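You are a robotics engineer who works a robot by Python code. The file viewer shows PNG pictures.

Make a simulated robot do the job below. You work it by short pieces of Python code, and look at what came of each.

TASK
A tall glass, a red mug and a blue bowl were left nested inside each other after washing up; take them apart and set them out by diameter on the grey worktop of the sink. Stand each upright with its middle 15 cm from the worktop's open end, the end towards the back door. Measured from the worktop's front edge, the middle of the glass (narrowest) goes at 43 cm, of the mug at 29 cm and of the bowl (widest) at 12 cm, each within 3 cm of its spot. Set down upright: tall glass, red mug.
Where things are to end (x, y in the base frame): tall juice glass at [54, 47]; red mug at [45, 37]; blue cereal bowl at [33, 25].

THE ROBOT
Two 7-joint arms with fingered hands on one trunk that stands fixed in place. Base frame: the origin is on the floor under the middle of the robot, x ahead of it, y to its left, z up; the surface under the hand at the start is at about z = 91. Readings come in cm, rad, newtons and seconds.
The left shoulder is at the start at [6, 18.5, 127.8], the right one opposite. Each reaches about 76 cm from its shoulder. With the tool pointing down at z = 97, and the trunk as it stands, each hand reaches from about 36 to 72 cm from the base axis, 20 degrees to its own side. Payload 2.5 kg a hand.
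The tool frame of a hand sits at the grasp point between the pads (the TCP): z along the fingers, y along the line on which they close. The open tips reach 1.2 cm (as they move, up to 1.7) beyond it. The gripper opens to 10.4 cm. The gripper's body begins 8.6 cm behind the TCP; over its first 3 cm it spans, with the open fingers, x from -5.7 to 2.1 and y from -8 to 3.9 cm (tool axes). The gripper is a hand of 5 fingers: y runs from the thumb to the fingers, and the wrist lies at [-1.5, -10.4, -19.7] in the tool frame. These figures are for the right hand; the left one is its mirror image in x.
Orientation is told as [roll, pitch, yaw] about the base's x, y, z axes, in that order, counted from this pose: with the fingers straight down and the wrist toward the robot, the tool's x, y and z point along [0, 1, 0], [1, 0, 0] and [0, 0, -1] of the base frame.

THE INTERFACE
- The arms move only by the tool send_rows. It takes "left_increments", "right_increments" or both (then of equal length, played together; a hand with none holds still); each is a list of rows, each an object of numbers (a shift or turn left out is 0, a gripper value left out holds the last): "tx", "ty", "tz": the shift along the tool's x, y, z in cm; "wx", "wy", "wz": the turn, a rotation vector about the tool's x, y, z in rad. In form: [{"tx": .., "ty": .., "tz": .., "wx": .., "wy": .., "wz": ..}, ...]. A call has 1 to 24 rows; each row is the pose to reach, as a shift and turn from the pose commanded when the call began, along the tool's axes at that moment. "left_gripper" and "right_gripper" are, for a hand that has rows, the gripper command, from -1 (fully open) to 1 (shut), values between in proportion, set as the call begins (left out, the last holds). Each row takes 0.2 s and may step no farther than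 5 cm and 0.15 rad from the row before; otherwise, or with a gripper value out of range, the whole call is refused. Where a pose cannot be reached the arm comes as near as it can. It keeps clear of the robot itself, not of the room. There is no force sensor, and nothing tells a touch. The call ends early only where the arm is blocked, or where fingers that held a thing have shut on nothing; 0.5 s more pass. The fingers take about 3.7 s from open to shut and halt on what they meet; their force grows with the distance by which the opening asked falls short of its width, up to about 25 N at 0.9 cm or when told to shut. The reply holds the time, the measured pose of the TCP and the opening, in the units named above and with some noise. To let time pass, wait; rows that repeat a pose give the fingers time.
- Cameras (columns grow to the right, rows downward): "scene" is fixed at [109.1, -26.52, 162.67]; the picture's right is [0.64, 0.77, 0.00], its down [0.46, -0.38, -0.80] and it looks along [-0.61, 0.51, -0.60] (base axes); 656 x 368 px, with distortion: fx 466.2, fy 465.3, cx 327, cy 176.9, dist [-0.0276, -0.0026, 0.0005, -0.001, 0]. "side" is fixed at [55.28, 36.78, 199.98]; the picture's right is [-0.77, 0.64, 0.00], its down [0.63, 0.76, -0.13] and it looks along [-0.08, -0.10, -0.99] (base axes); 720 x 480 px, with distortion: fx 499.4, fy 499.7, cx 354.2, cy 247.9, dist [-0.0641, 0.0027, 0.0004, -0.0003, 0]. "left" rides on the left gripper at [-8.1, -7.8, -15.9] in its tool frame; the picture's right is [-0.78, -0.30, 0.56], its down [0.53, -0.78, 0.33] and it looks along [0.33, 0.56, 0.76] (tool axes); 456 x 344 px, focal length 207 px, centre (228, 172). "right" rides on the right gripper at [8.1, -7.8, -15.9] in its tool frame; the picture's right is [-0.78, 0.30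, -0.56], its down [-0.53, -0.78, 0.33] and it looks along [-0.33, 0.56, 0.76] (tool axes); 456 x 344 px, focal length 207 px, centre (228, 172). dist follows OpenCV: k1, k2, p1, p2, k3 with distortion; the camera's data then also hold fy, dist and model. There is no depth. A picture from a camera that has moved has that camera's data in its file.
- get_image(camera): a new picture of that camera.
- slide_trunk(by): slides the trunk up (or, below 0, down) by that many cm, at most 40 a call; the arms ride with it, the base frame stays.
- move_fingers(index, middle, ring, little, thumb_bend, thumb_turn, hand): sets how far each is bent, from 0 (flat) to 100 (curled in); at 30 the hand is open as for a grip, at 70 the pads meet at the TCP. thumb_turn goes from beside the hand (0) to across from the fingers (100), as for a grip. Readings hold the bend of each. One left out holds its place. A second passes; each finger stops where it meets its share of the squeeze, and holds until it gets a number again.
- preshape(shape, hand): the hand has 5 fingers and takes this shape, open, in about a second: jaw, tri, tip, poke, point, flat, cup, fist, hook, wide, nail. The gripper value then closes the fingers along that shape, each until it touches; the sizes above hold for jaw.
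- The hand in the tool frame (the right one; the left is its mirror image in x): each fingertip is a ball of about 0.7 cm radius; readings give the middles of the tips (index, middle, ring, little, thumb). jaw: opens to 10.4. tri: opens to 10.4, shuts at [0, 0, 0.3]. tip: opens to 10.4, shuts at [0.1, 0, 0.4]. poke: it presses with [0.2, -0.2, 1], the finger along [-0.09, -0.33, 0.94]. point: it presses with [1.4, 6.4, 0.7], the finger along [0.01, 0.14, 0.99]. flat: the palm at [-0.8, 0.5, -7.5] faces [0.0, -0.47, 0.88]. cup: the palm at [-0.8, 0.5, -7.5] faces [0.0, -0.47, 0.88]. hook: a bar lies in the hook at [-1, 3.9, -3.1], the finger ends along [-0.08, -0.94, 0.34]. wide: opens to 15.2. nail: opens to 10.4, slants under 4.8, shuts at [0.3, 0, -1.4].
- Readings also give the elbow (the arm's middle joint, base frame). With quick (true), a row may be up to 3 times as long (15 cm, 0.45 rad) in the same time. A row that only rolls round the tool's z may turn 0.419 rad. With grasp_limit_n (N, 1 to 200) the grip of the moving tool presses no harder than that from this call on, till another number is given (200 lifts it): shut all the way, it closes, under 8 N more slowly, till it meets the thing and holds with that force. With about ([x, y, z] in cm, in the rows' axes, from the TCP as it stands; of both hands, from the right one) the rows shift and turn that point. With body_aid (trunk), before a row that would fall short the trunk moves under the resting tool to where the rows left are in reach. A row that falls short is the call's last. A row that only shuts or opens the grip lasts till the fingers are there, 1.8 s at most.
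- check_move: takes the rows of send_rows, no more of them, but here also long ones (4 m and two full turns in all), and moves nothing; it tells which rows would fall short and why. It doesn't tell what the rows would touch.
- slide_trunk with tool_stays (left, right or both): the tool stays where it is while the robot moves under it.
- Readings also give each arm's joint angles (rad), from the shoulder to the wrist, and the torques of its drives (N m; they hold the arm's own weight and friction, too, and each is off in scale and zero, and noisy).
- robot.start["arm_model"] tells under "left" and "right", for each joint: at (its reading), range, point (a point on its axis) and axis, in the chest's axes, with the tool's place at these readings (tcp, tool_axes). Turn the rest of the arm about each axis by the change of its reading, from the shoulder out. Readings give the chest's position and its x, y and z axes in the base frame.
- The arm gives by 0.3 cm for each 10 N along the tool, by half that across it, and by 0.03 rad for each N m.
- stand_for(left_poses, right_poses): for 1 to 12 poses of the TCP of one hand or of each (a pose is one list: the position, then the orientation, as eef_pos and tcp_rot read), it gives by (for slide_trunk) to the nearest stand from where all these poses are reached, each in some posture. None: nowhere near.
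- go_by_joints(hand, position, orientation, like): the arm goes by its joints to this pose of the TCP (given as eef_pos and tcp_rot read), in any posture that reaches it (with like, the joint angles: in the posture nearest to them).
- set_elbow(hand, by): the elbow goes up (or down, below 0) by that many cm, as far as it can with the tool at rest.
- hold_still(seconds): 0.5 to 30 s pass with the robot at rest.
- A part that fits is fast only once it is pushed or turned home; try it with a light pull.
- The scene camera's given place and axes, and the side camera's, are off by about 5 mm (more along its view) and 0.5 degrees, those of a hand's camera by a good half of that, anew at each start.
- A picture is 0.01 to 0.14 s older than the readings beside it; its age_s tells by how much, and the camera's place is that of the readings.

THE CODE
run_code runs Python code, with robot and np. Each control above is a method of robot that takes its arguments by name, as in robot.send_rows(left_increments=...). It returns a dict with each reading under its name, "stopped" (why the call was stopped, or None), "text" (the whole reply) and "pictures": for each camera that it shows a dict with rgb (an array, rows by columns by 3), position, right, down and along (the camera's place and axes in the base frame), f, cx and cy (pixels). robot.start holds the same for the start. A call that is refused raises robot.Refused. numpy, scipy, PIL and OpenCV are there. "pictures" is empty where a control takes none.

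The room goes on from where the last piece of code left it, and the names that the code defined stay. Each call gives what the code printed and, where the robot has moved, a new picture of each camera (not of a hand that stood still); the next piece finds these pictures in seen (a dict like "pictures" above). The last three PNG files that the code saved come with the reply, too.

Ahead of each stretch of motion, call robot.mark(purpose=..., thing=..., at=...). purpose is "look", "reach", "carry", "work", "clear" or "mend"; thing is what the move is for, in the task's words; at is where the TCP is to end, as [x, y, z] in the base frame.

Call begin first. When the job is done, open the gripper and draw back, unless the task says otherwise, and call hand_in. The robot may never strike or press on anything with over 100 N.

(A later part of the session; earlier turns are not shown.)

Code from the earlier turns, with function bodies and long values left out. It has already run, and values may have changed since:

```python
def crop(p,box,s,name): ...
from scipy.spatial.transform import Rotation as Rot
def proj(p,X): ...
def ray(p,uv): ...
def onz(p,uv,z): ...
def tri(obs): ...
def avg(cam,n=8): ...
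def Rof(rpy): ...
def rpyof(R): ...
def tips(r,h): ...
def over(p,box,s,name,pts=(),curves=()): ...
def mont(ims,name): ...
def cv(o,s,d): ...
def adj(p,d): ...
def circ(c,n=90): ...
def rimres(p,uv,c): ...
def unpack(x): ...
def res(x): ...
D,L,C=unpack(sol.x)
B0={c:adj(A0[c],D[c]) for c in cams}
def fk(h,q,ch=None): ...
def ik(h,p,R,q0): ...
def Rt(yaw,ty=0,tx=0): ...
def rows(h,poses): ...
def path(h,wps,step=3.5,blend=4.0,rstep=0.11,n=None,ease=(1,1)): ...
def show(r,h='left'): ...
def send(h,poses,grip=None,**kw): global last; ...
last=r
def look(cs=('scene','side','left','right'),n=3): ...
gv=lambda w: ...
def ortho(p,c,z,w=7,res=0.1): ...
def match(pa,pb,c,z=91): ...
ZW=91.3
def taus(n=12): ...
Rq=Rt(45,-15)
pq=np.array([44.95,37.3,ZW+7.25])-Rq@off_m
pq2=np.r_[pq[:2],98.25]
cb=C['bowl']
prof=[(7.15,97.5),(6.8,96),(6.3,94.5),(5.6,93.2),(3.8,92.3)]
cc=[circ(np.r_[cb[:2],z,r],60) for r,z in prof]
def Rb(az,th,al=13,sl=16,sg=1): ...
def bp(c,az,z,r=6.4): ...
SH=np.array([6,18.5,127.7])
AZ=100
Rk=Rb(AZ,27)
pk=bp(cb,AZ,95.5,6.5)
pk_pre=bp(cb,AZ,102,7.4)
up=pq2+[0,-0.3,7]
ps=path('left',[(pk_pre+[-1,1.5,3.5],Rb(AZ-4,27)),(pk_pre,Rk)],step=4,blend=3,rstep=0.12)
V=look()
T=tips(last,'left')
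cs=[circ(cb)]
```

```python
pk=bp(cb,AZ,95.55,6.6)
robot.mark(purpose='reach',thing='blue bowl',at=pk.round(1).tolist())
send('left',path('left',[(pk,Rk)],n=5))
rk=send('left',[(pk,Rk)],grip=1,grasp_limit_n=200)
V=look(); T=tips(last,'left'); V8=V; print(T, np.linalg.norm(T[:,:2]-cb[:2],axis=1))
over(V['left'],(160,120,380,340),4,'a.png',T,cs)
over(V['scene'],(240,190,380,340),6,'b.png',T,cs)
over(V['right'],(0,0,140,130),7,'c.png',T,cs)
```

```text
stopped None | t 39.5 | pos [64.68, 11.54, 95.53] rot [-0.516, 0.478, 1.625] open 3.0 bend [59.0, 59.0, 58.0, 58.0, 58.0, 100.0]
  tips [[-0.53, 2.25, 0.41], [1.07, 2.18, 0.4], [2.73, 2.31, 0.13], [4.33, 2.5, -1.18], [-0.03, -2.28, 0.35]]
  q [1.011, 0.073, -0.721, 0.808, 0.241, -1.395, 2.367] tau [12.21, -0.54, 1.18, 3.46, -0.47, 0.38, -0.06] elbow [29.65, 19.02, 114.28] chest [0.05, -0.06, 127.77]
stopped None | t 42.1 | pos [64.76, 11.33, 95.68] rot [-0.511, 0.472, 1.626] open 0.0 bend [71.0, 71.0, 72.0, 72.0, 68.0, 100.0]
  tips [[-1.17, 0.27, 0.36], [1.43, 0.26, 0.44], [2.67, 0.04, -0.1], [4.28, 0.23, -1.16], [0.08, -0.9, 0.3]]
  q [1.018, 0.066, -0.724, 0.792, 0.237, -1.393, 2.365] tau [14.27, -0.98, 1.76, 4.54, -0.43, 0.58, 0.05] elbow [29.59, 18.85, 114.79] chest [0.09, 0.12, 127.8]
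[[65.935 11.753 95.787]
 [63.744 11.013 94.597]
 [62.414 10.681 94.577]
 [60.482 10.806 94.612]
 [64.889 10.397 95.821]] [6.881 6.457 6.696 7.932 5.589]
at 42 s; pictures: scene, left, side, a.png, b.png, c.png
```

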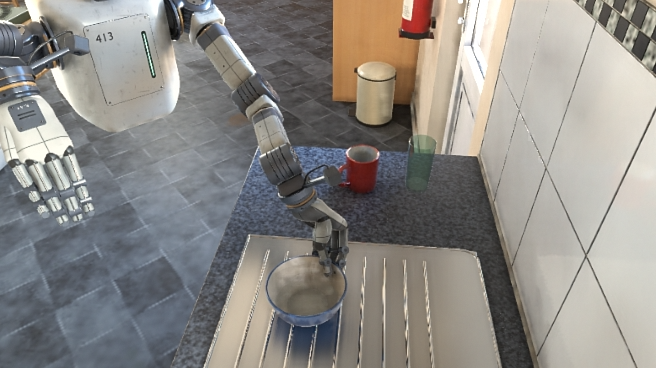

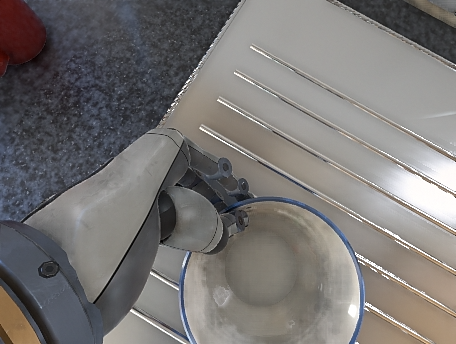

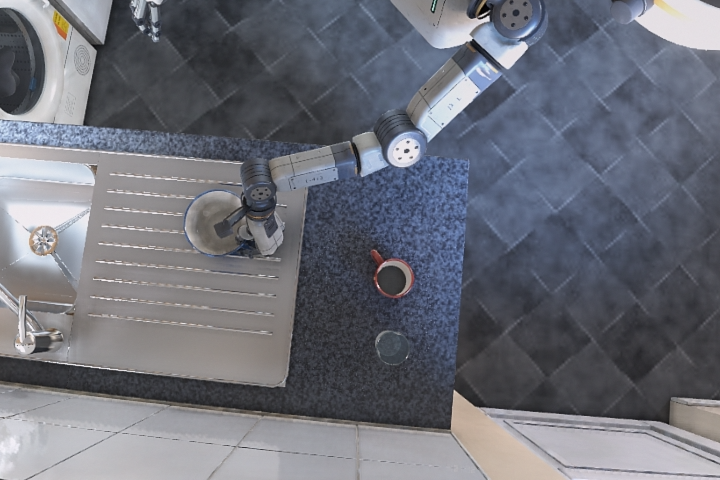

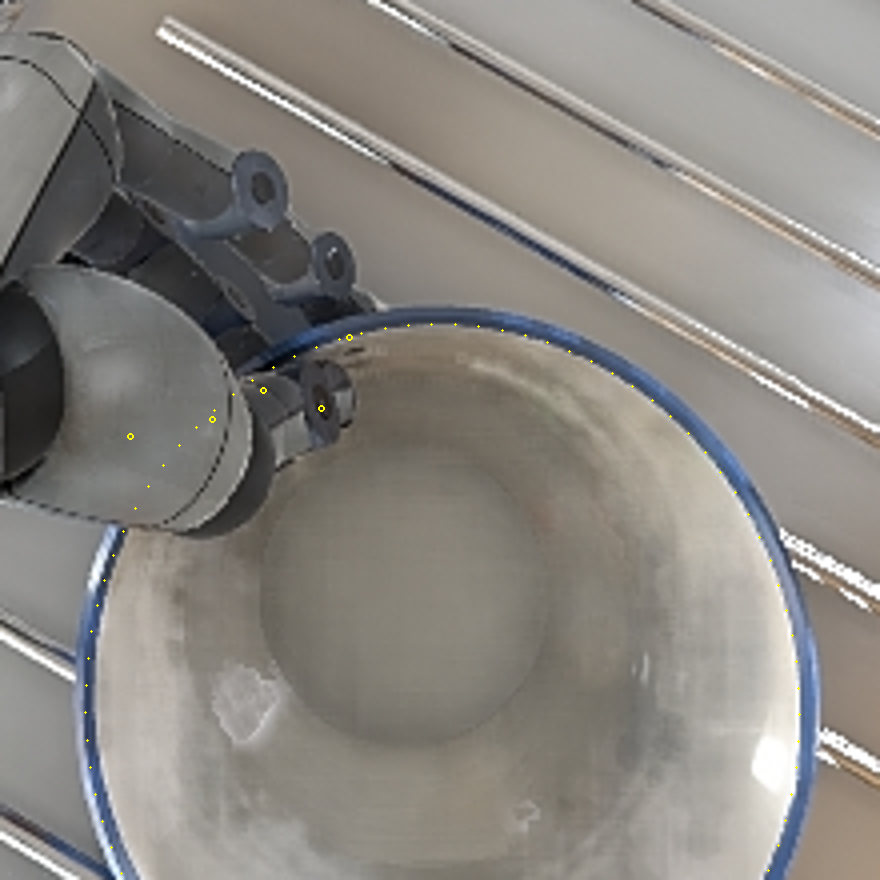

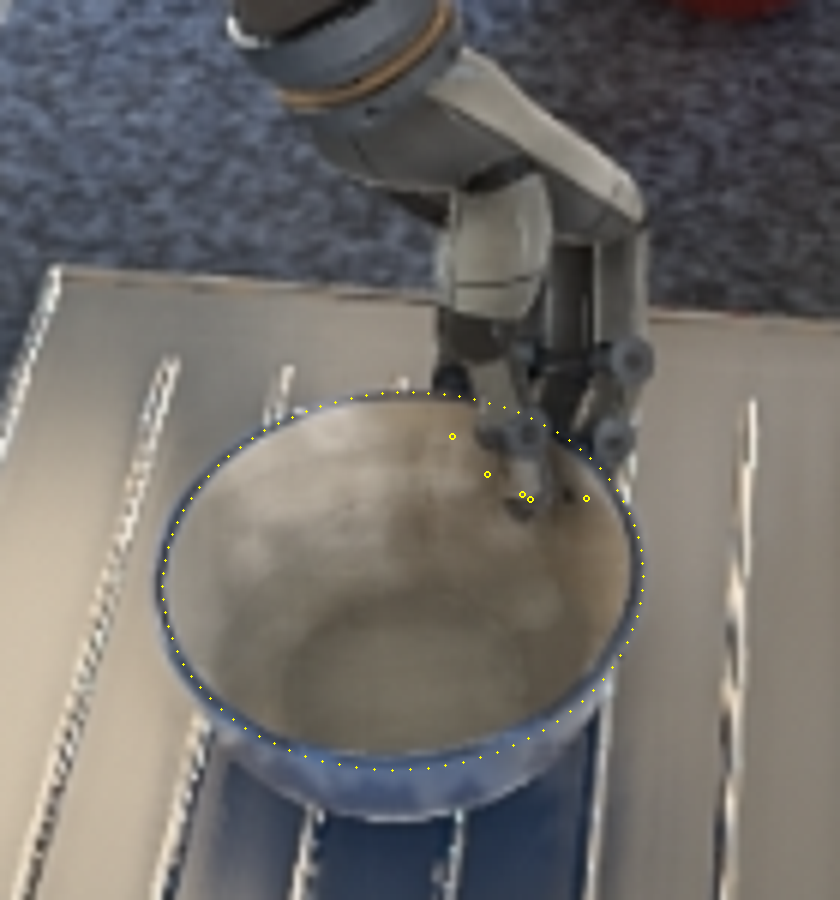

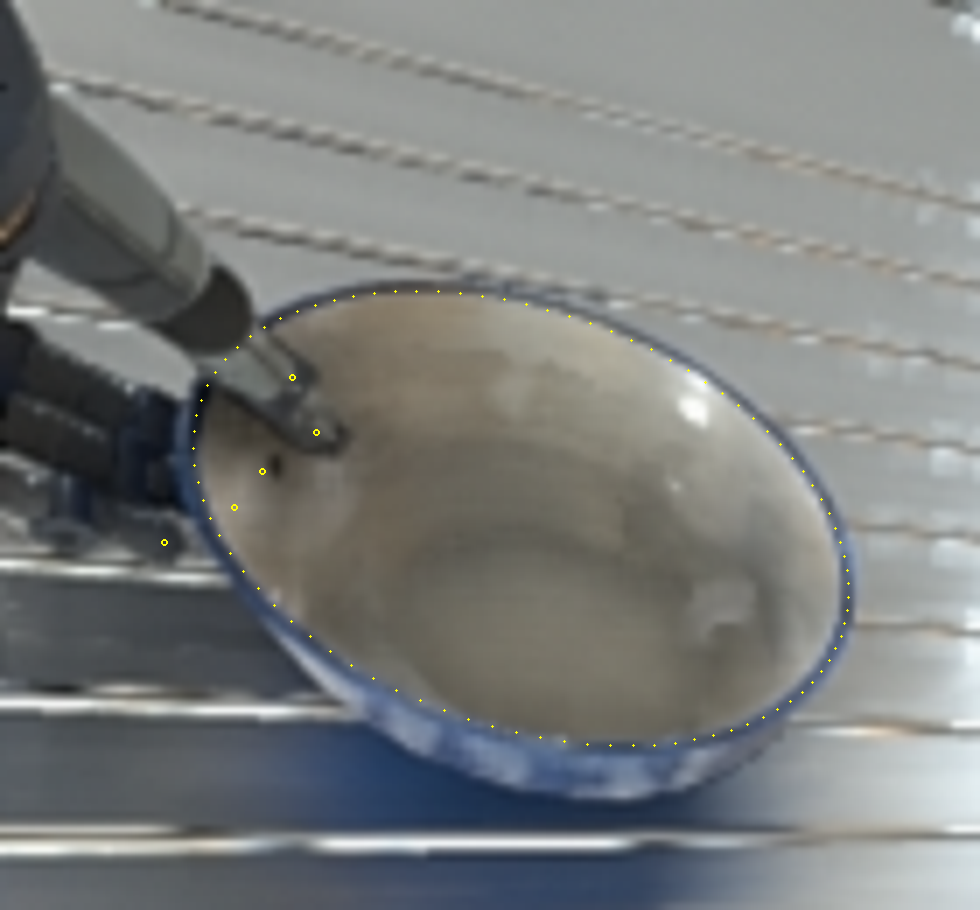

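```python
robot.mark(purpose='carry',thing='blue bowl',at=bp((33,25.3),90,95.2,6.6).round(1).tolist())
send('left',path('left',[(pk+[0,0,5],Rk)],n=6))
V=look(); T=tips(last,'left'); V9=V; r9=last
dz=last['left_eef_pos'][2]-rk['left_eef_pos'][2]; c4=[circ(cb+[0,0,dz,0])]
over(V['left'],(160,120,380,340),4,'a.png',T,c4)
over(V['scene'],(240,180,380,330),6,'b.png',T,c4)
over(V['right'],(0,0,140,130),7,'c.png',T,c4)
```

```text
stopped None | t 44.5 | pos [64.68, 11.23, 100.48] rot [-0.513, 0.478, 1.629] open 0.0 bend [71.0, 71.0, 72.0, 72.0, 68.0, 100.0]
  tips [[-0.71, 0.43, 0.37], [1.03, 0.46, 0.54], [2.76, -0.01, -0.05], [4.28, 0.23, -1.16], [0.08, -0.9, 0.3]]
  q [1.075, 0.105, -0.731, 0.911, 0.295, -1.532, 2.363] tau [14.77, -0.72, 1.78, 4.2, -0.55, 0.75, 0.09] elbow [30.42, 19.84, 116.37] chest [0.09, 0.13, 127.77]
at 44 s; pictures: scene, left, side, a.png, b.png, c.png
```

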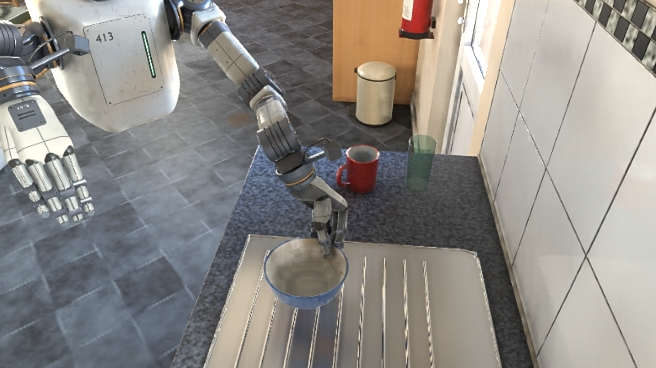

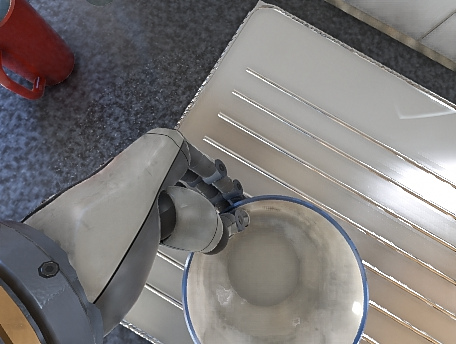

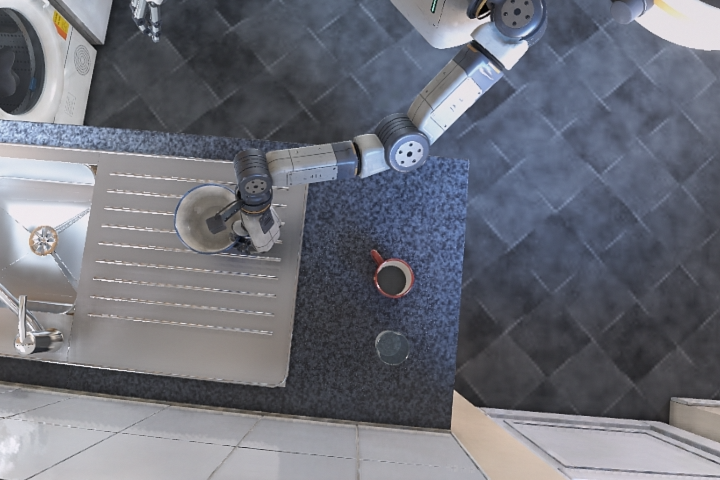

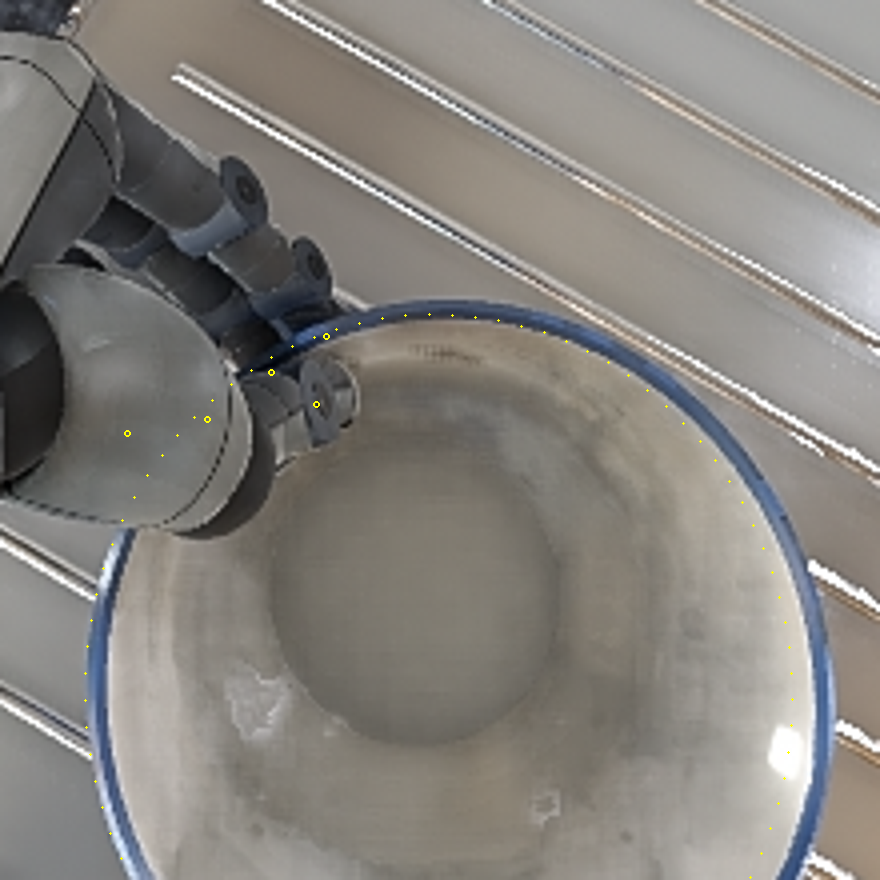

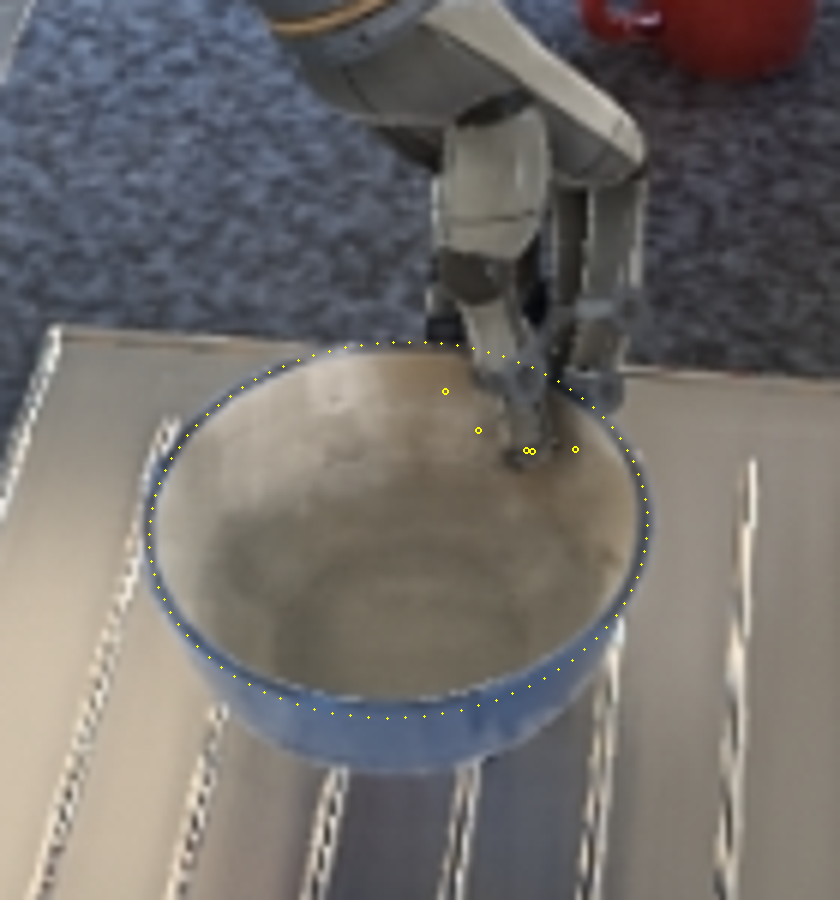

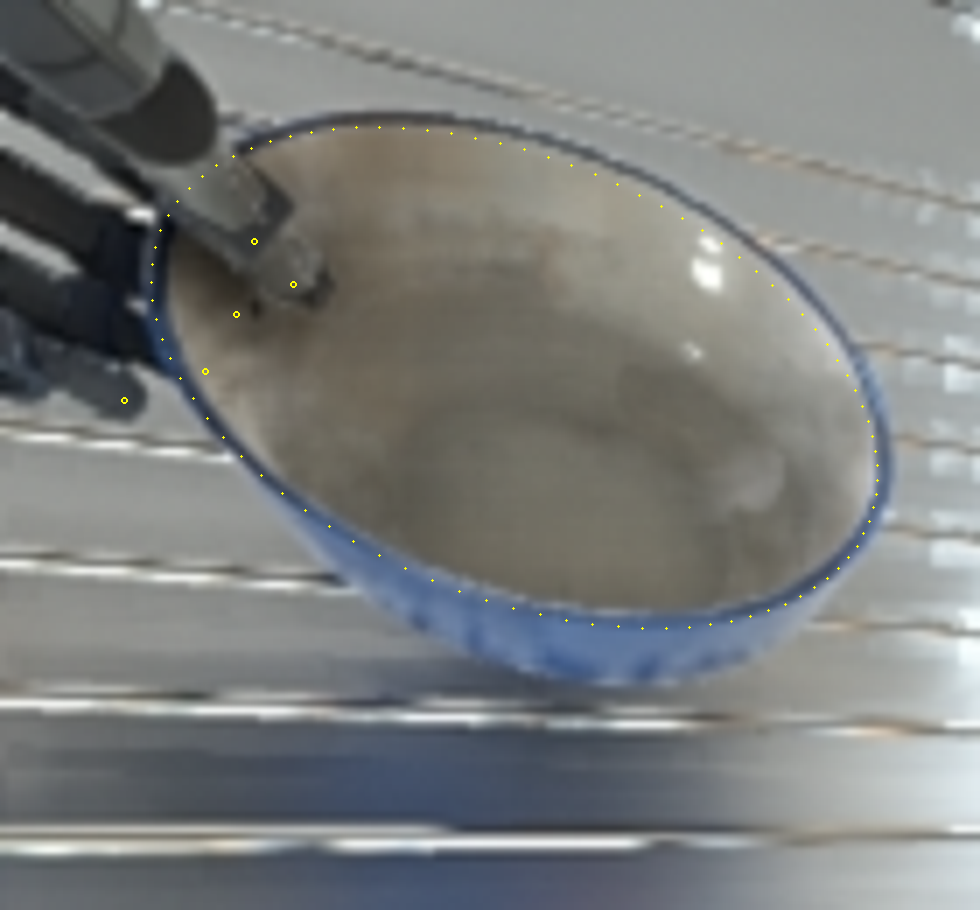

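```python
AZ2=88; tb=np.array([32.9,25.25]); Rl=Rb(AZ2,27,13,14); pl=bp(tb-[0.15,0],AZ2,95.1,6.6)
ps=path('left',[(bp((42,13),92,100.6,6.6),Rb(92,27,13,15)),(pl+[0,0,4.5],Rl),(pl+[0,0,1.4],Rl)],step=2.9,blend=4)
print(len(ps),robot.check_move(left_increments=rows('left',ps))['text'])
mugpts=np.vstack([circ([45.1,37.25,100.5,3.9]),[[44.6,30,99.3]]])
hp=np.array([[x,y,z] for x in(-2.4,5.8) for y,z in((2,1),(5,-2),(5.5,-7))])
print(min(np.linalg.norm((p+hp@R.T)[:,None]-mugpts,axis=2).min() for p,R in ps))
robot.mark(purpose='carry',thing='blue bowl',at=pl.round(1).tolist())
send('left',ps)
V=look(('scene','side','left')); T=tips(last,'left'); V10=V
zb=last['left_eef_pos'][2]+2.0
c4=[circ(np.r_[tb,zb,7.0]),circ(np.r_[tb,zb-5.8,3.8])]
over(V['left'],(160,120,380,340),4,'a.png',T,c4)
over(V['scene'],(240,110,390,210),8,'b.png',T,c4)
over(V['side'],(340,150,480,310),6,'c.png',T,c4)
```

```text
20 every row is in reach
left fingertips at the last pose, as now bent (base frame): [[33.8, 32.1, 96.3], [32.4, 31.9, 95.5], [30.5, 31.6, 95.3], [28.7, 32.2, 95.5], [33.0, 31.0, 96.7]]
3.992712476582259
stopped None | t 48.8 | pos [33.05, 31.87, 96.56] rot [-0.509, 0.441, 1.427] open 0.0 bend [70.0, 71.0, 72.0, 72.0, 68.0, 100.0]
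  tips [[-0.24, 0.55, 0.4], [1.29, 0.3, 0.31], [2.71, -0.16, -0.12], [4.28, 0.23, -1.16], [0.03, -0.78, 0.22]]
  q [-0.712, 0.972, 0.386, 2.381, 0.597, -1.326, 2.203] tau [2.06, 4.41, 3.99, 3.25, -0.41, 0.74, 0.04] elbow [-2.19, 41.16, 115.4] chest [0.07, 0.13, 127.81]
at 49 s; pictures: scene, left, side, a.png, b.png, c.png
```

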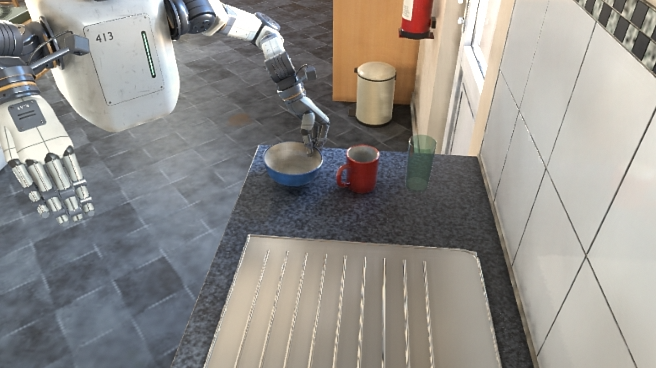

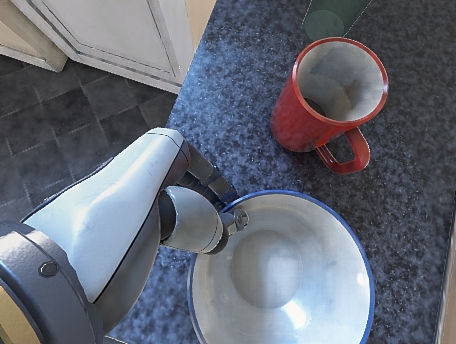

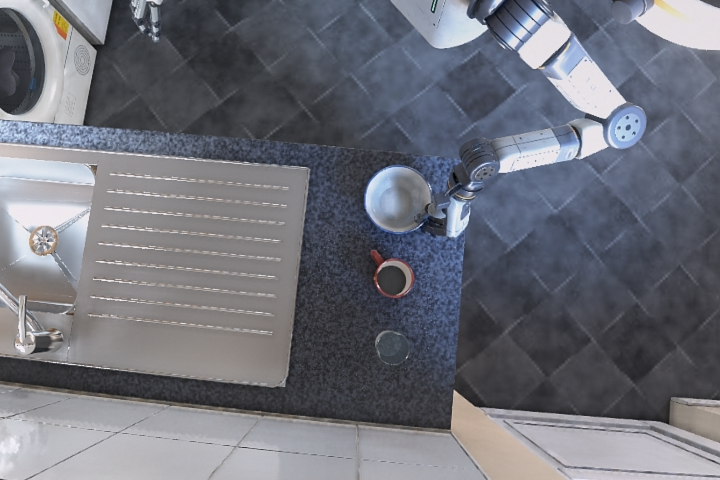

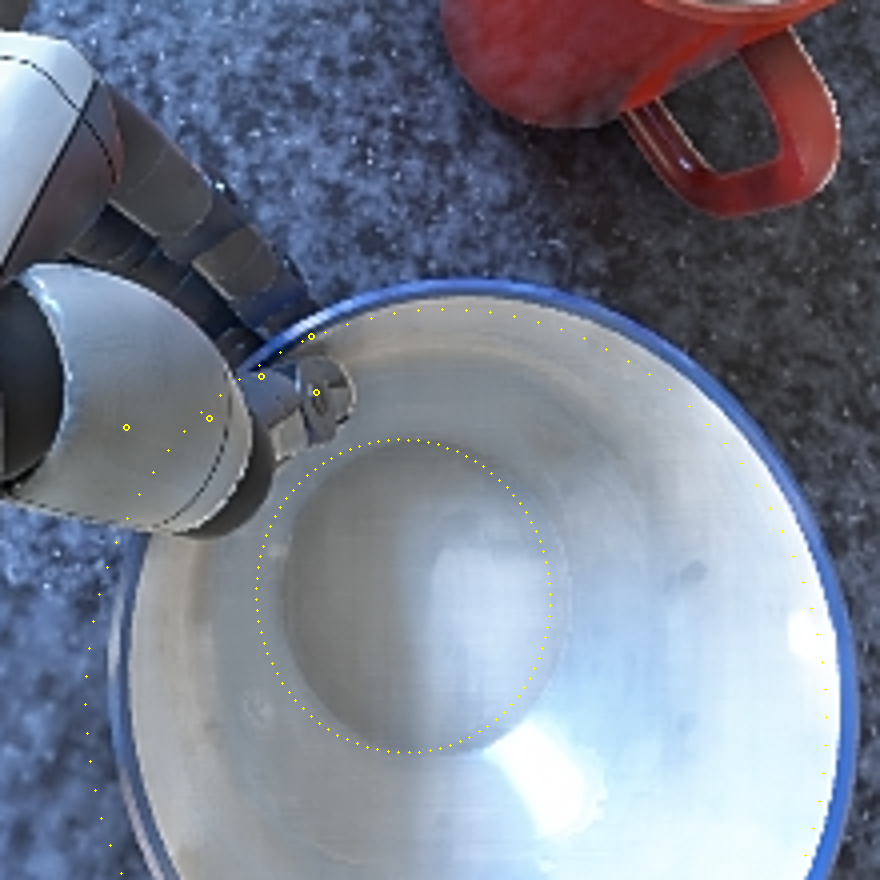

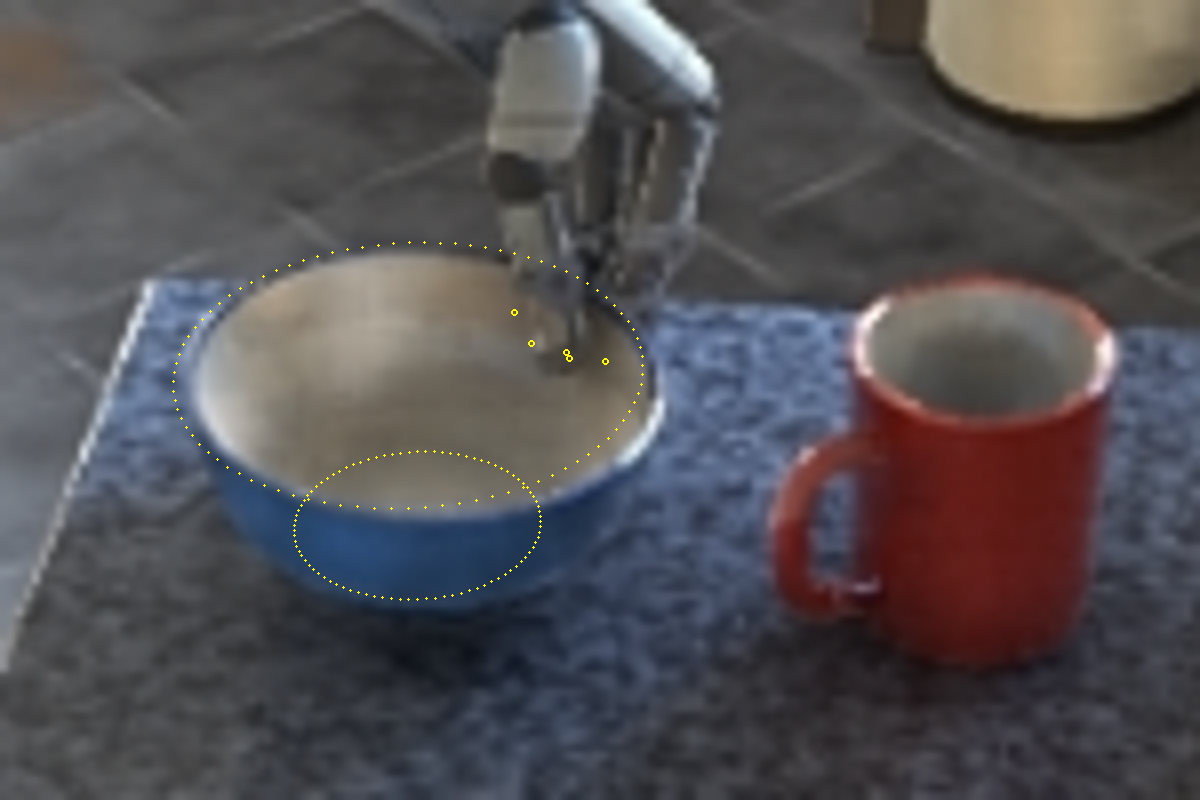

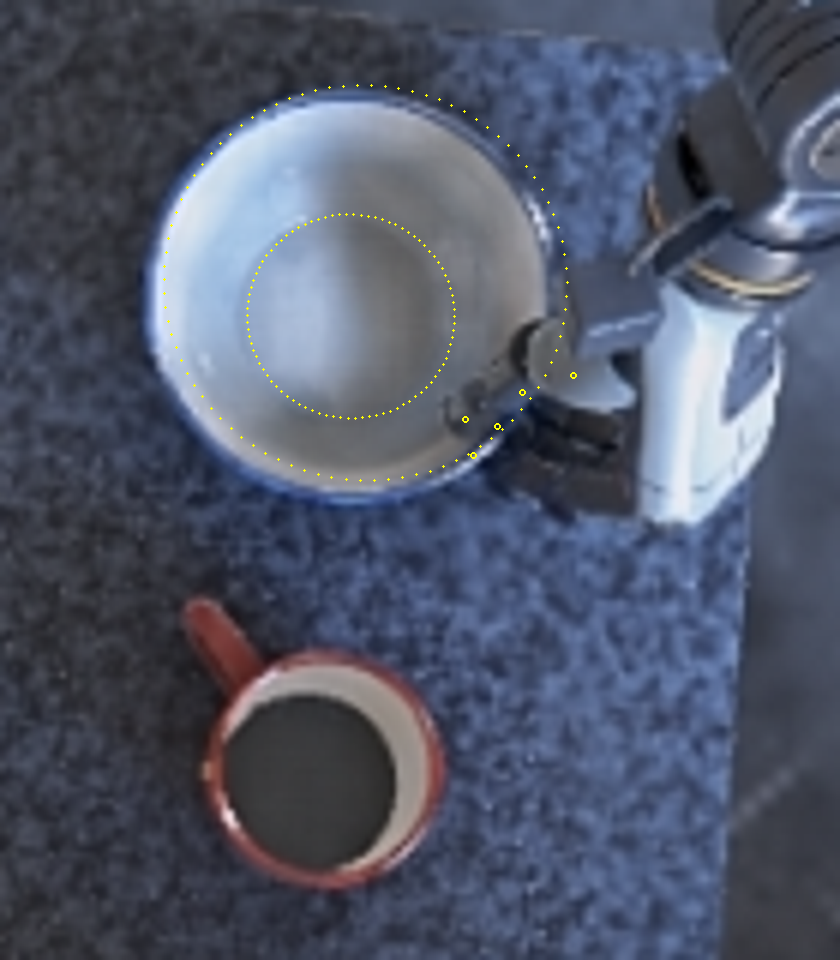

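```python
pl2=pl+[-0.6,0,-0.15]
robot.mark(purpose='carry',thing='blue bowl',at=pl2.round(1).tolist())
send('left',[(pl2+[0.35,0,1.3],Rl),(pl2+[0.05,0,0.75],Rl),(pl2+[0,0,0.3],Rl),(pl2,Rl)])
V=look(('scene','side','left')); T=tips(last,'left')
c4=[circ(np.r_[tb,ZW+5.85,7.0]),circ(np.r_[tb,ZW,3.8])]
over(V['left'],(160,120,380,340),4,'a.png',T,c4)
over(V['scene'],(240,110,390,210),8,'b.png',T,c4)
o=np.array([np.cos(np.radians(AZ2)),np.sin(np.radians(AZ2)),0])
pe=pl2+[1.5,3,14]; Re=Rb(65,20,5,12)
wd=path('left',[(pl2+0.9*o+[0,0,7],Rl),(pe,Re)],step=2.8,blend=2)
print(len(wd),robot.check_move(left_increments=rows('left',wd))['text'])
```

```text
stopped None | t 49.8 | pos [32.45, 32.0, 95.03] rot [-0.512, 0.442, 1.426] open 0.0 bend [70.0, 71.0, 72.0, 72.0, 68.0, 100.0]
  tips [[-0.33, 0.68, 0.34], [1.29, 0.3, 0.31], [2.81, -0.11, -0.09], [4.28, 0.23, -1.16], [0.03, -0.78, 0.22]]
  q [-0.752, 0.953, 0.375, 2.363, 0.559, -1.271, 2.197] tau [0.6, 3.64, 2.29, 2.68, 0.17, 0.54, -0.12] elbow [-2.89, 41.16, 115.73] chest [0.07, -0.07, 127.74]
9 every row is in reach
left fingertips at the last pose, as now bent (base frame): [[34.6, 35.1, 108.6], [32.9, 35.4, 108.1], [31.4, 35.7, 108.1], [30.0, 36.9, 108.5], [33.6, 34.1, 109.0]]
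at 50 s; pictures: scene, left, side, a.png, b.png
```

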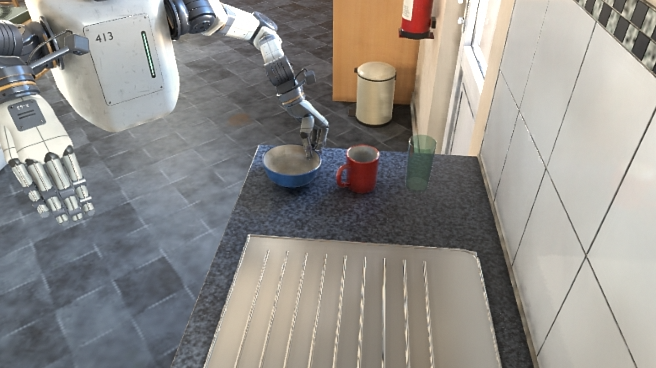

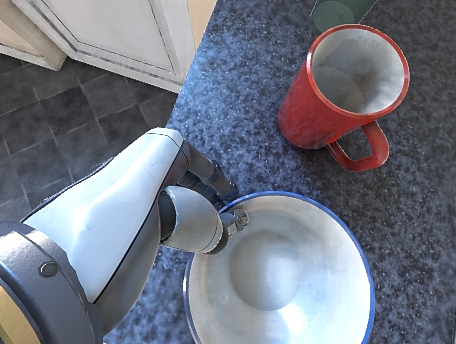

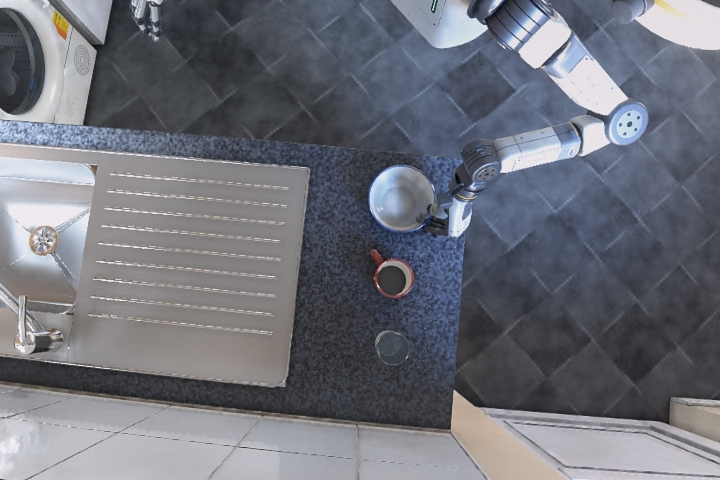

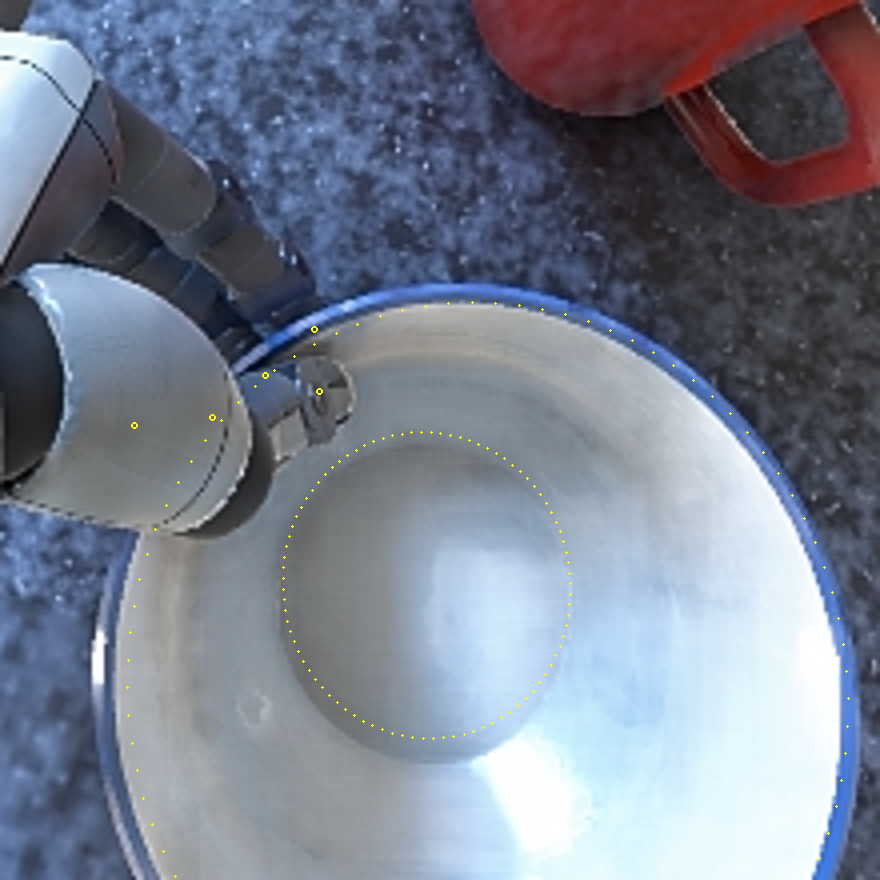

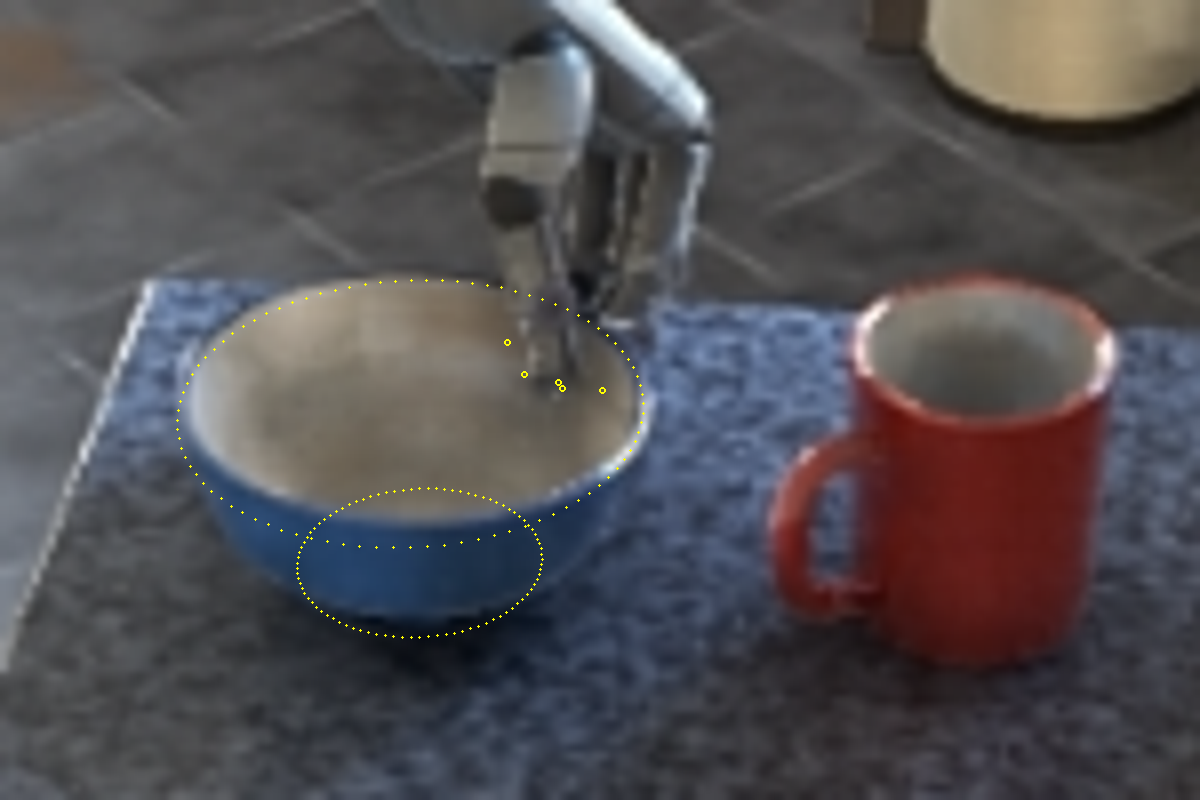

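```python
pe=pl2+[1.5,4,18]; Re=Rb(60,18,4,11)
robot.mark(purpose='clear',thing='blue bowl',at=pe.round(1).tolist())
send('left',[(pl2+[0,0,0.25],Rl)]*6+path('left',[(pl2+0.9*o+[0,0,7],Rl)],n=5),grip=gv(3.0))
wd=path('left',[(pe,Re)],step=2.6)
print(robot.check_move(left_increments=rows('left',wd))['text'])
send('left',wd,grip=-1)
V=look(('scene','side','left')); VF=V
cf=[circ([33,25,ZW+5.95,7.0]),circ([45,37,ZW+9.3,3.75]),circ([54,47,ZW+13.1,3.0])]
over(V['scene'],(240,110,460,220),6,'a.png',curves=cf)
over(V['side'],(320,140,490,390),4,'b.png',curves=cf)
```

```text
stopped None | t 52.4 | pos [32.47, 32.64, 101.93] rot [-0.509, 0.447, 1.42] open 3.02 bend [59.0, 58.0, 59.0, 58.0, 59.0, 100.0]
  tips [[-0.47, 2.15, 0.29], [1.12, 2.23, 0.44], [2.8, 2.18, -0.03], [4.26, 2.42, -1.19], [0.0, -2.31, 0.29]]
  q [-0.77, 0.986, 0.679, 2.464, 0.819, -1.461, 2.129] tau [1.06, 4.17, 3.06, 2.16, -0.41, 0.45, -0.09] elbow [-2.54, 41.62, 116.5] chest [0.1, -0.07, 127.79]
every row is in reach
left fingertips at the last pose, as now bent (base frame): [[35.5, 37.3, 112.3], [34.1, 38.0, 111.7], [32.6, 38.9, 111.5], [31.2, 40.1, 112.1], [32.8, 33.8, 113.3]]
stopped None | t 54.3 | pos [33.89, 35.75, 112.86] rot [-0.315, 0.261, 1.021] open 9.6 bend [30.0, 30.0, 30.0, 31.0, 34.0, 97.0]
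  tips [[-0.56, 5.93, 0.28], [1.15, 5.9, 0.37], [2.82, 5.98, 0.01], [4.31, 5.65, -1.79], [-0.06, -5.87, 0.23]]
  q [-0.623, 1.269, 1.025, 2.295, 1.243, -1.717, 1.56] tau [3.3, 6.47, 3.36, 0.58, -0.37, 0.36, -0.06] elbow [2.98, 44.89, 122.13] chest [0.1, -0.06, 127.79]
at 55 s; pictures: scene, left, side, a.png, b.png
```

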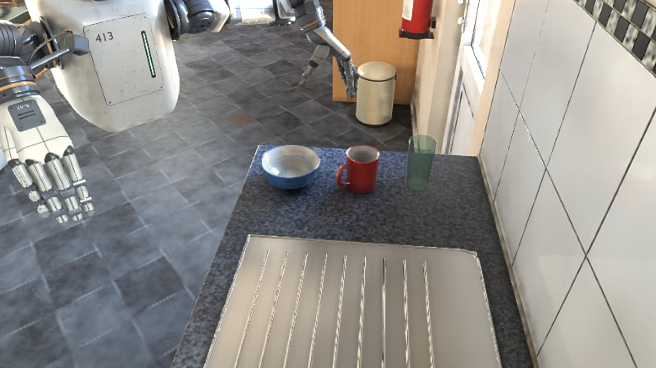

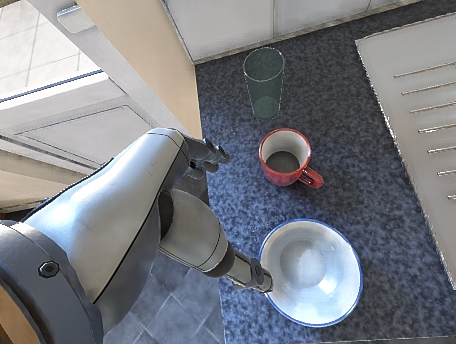

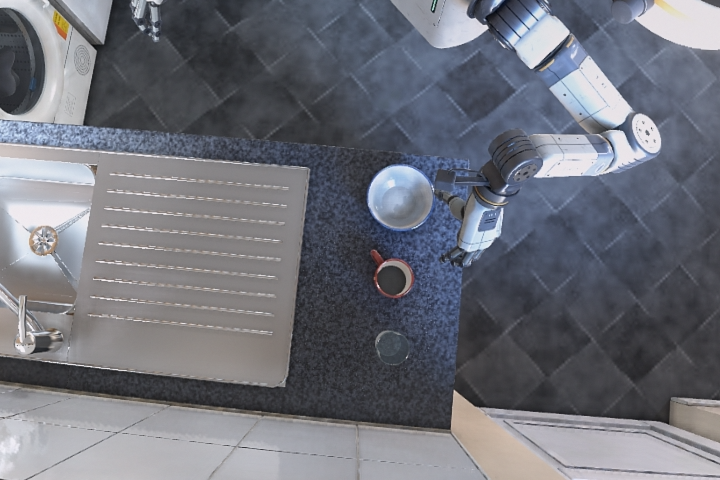

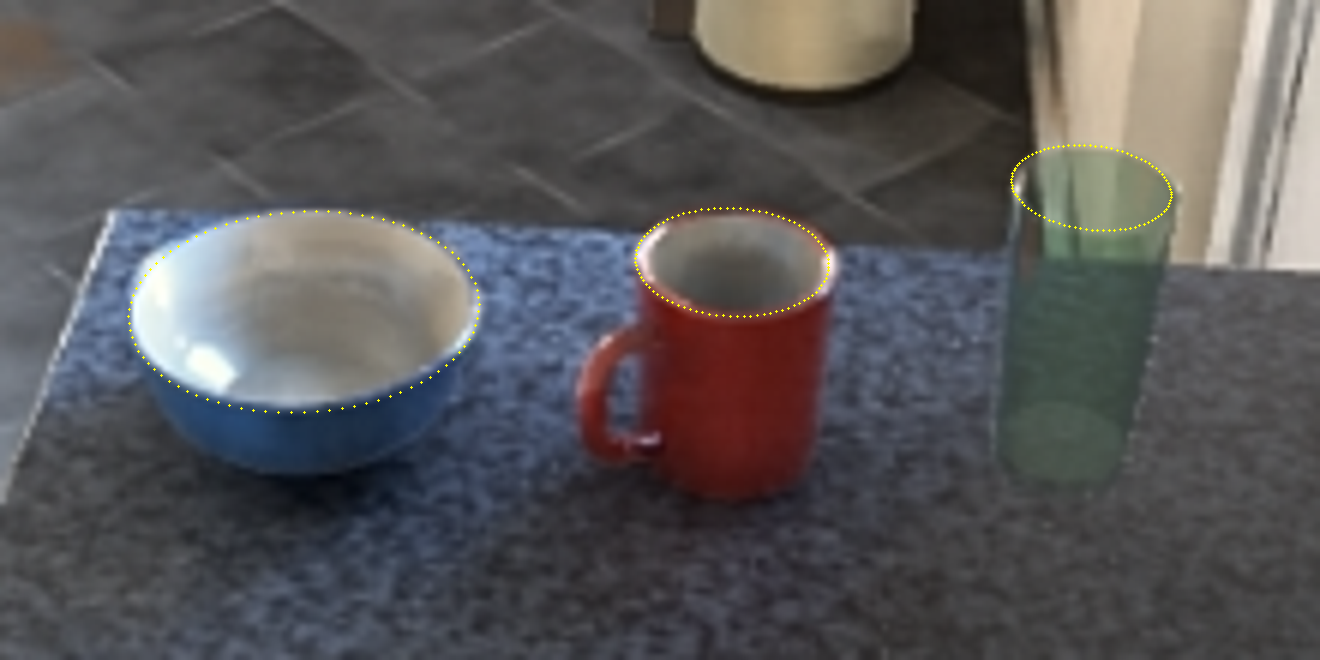

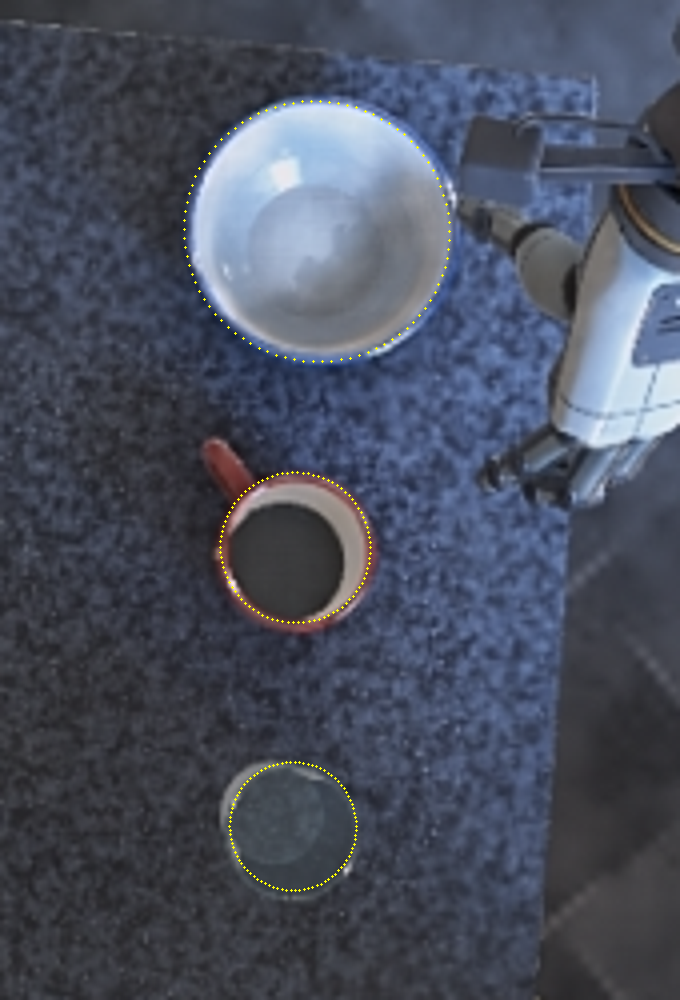

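Request:
hand_in()

```text
Handed in.
```

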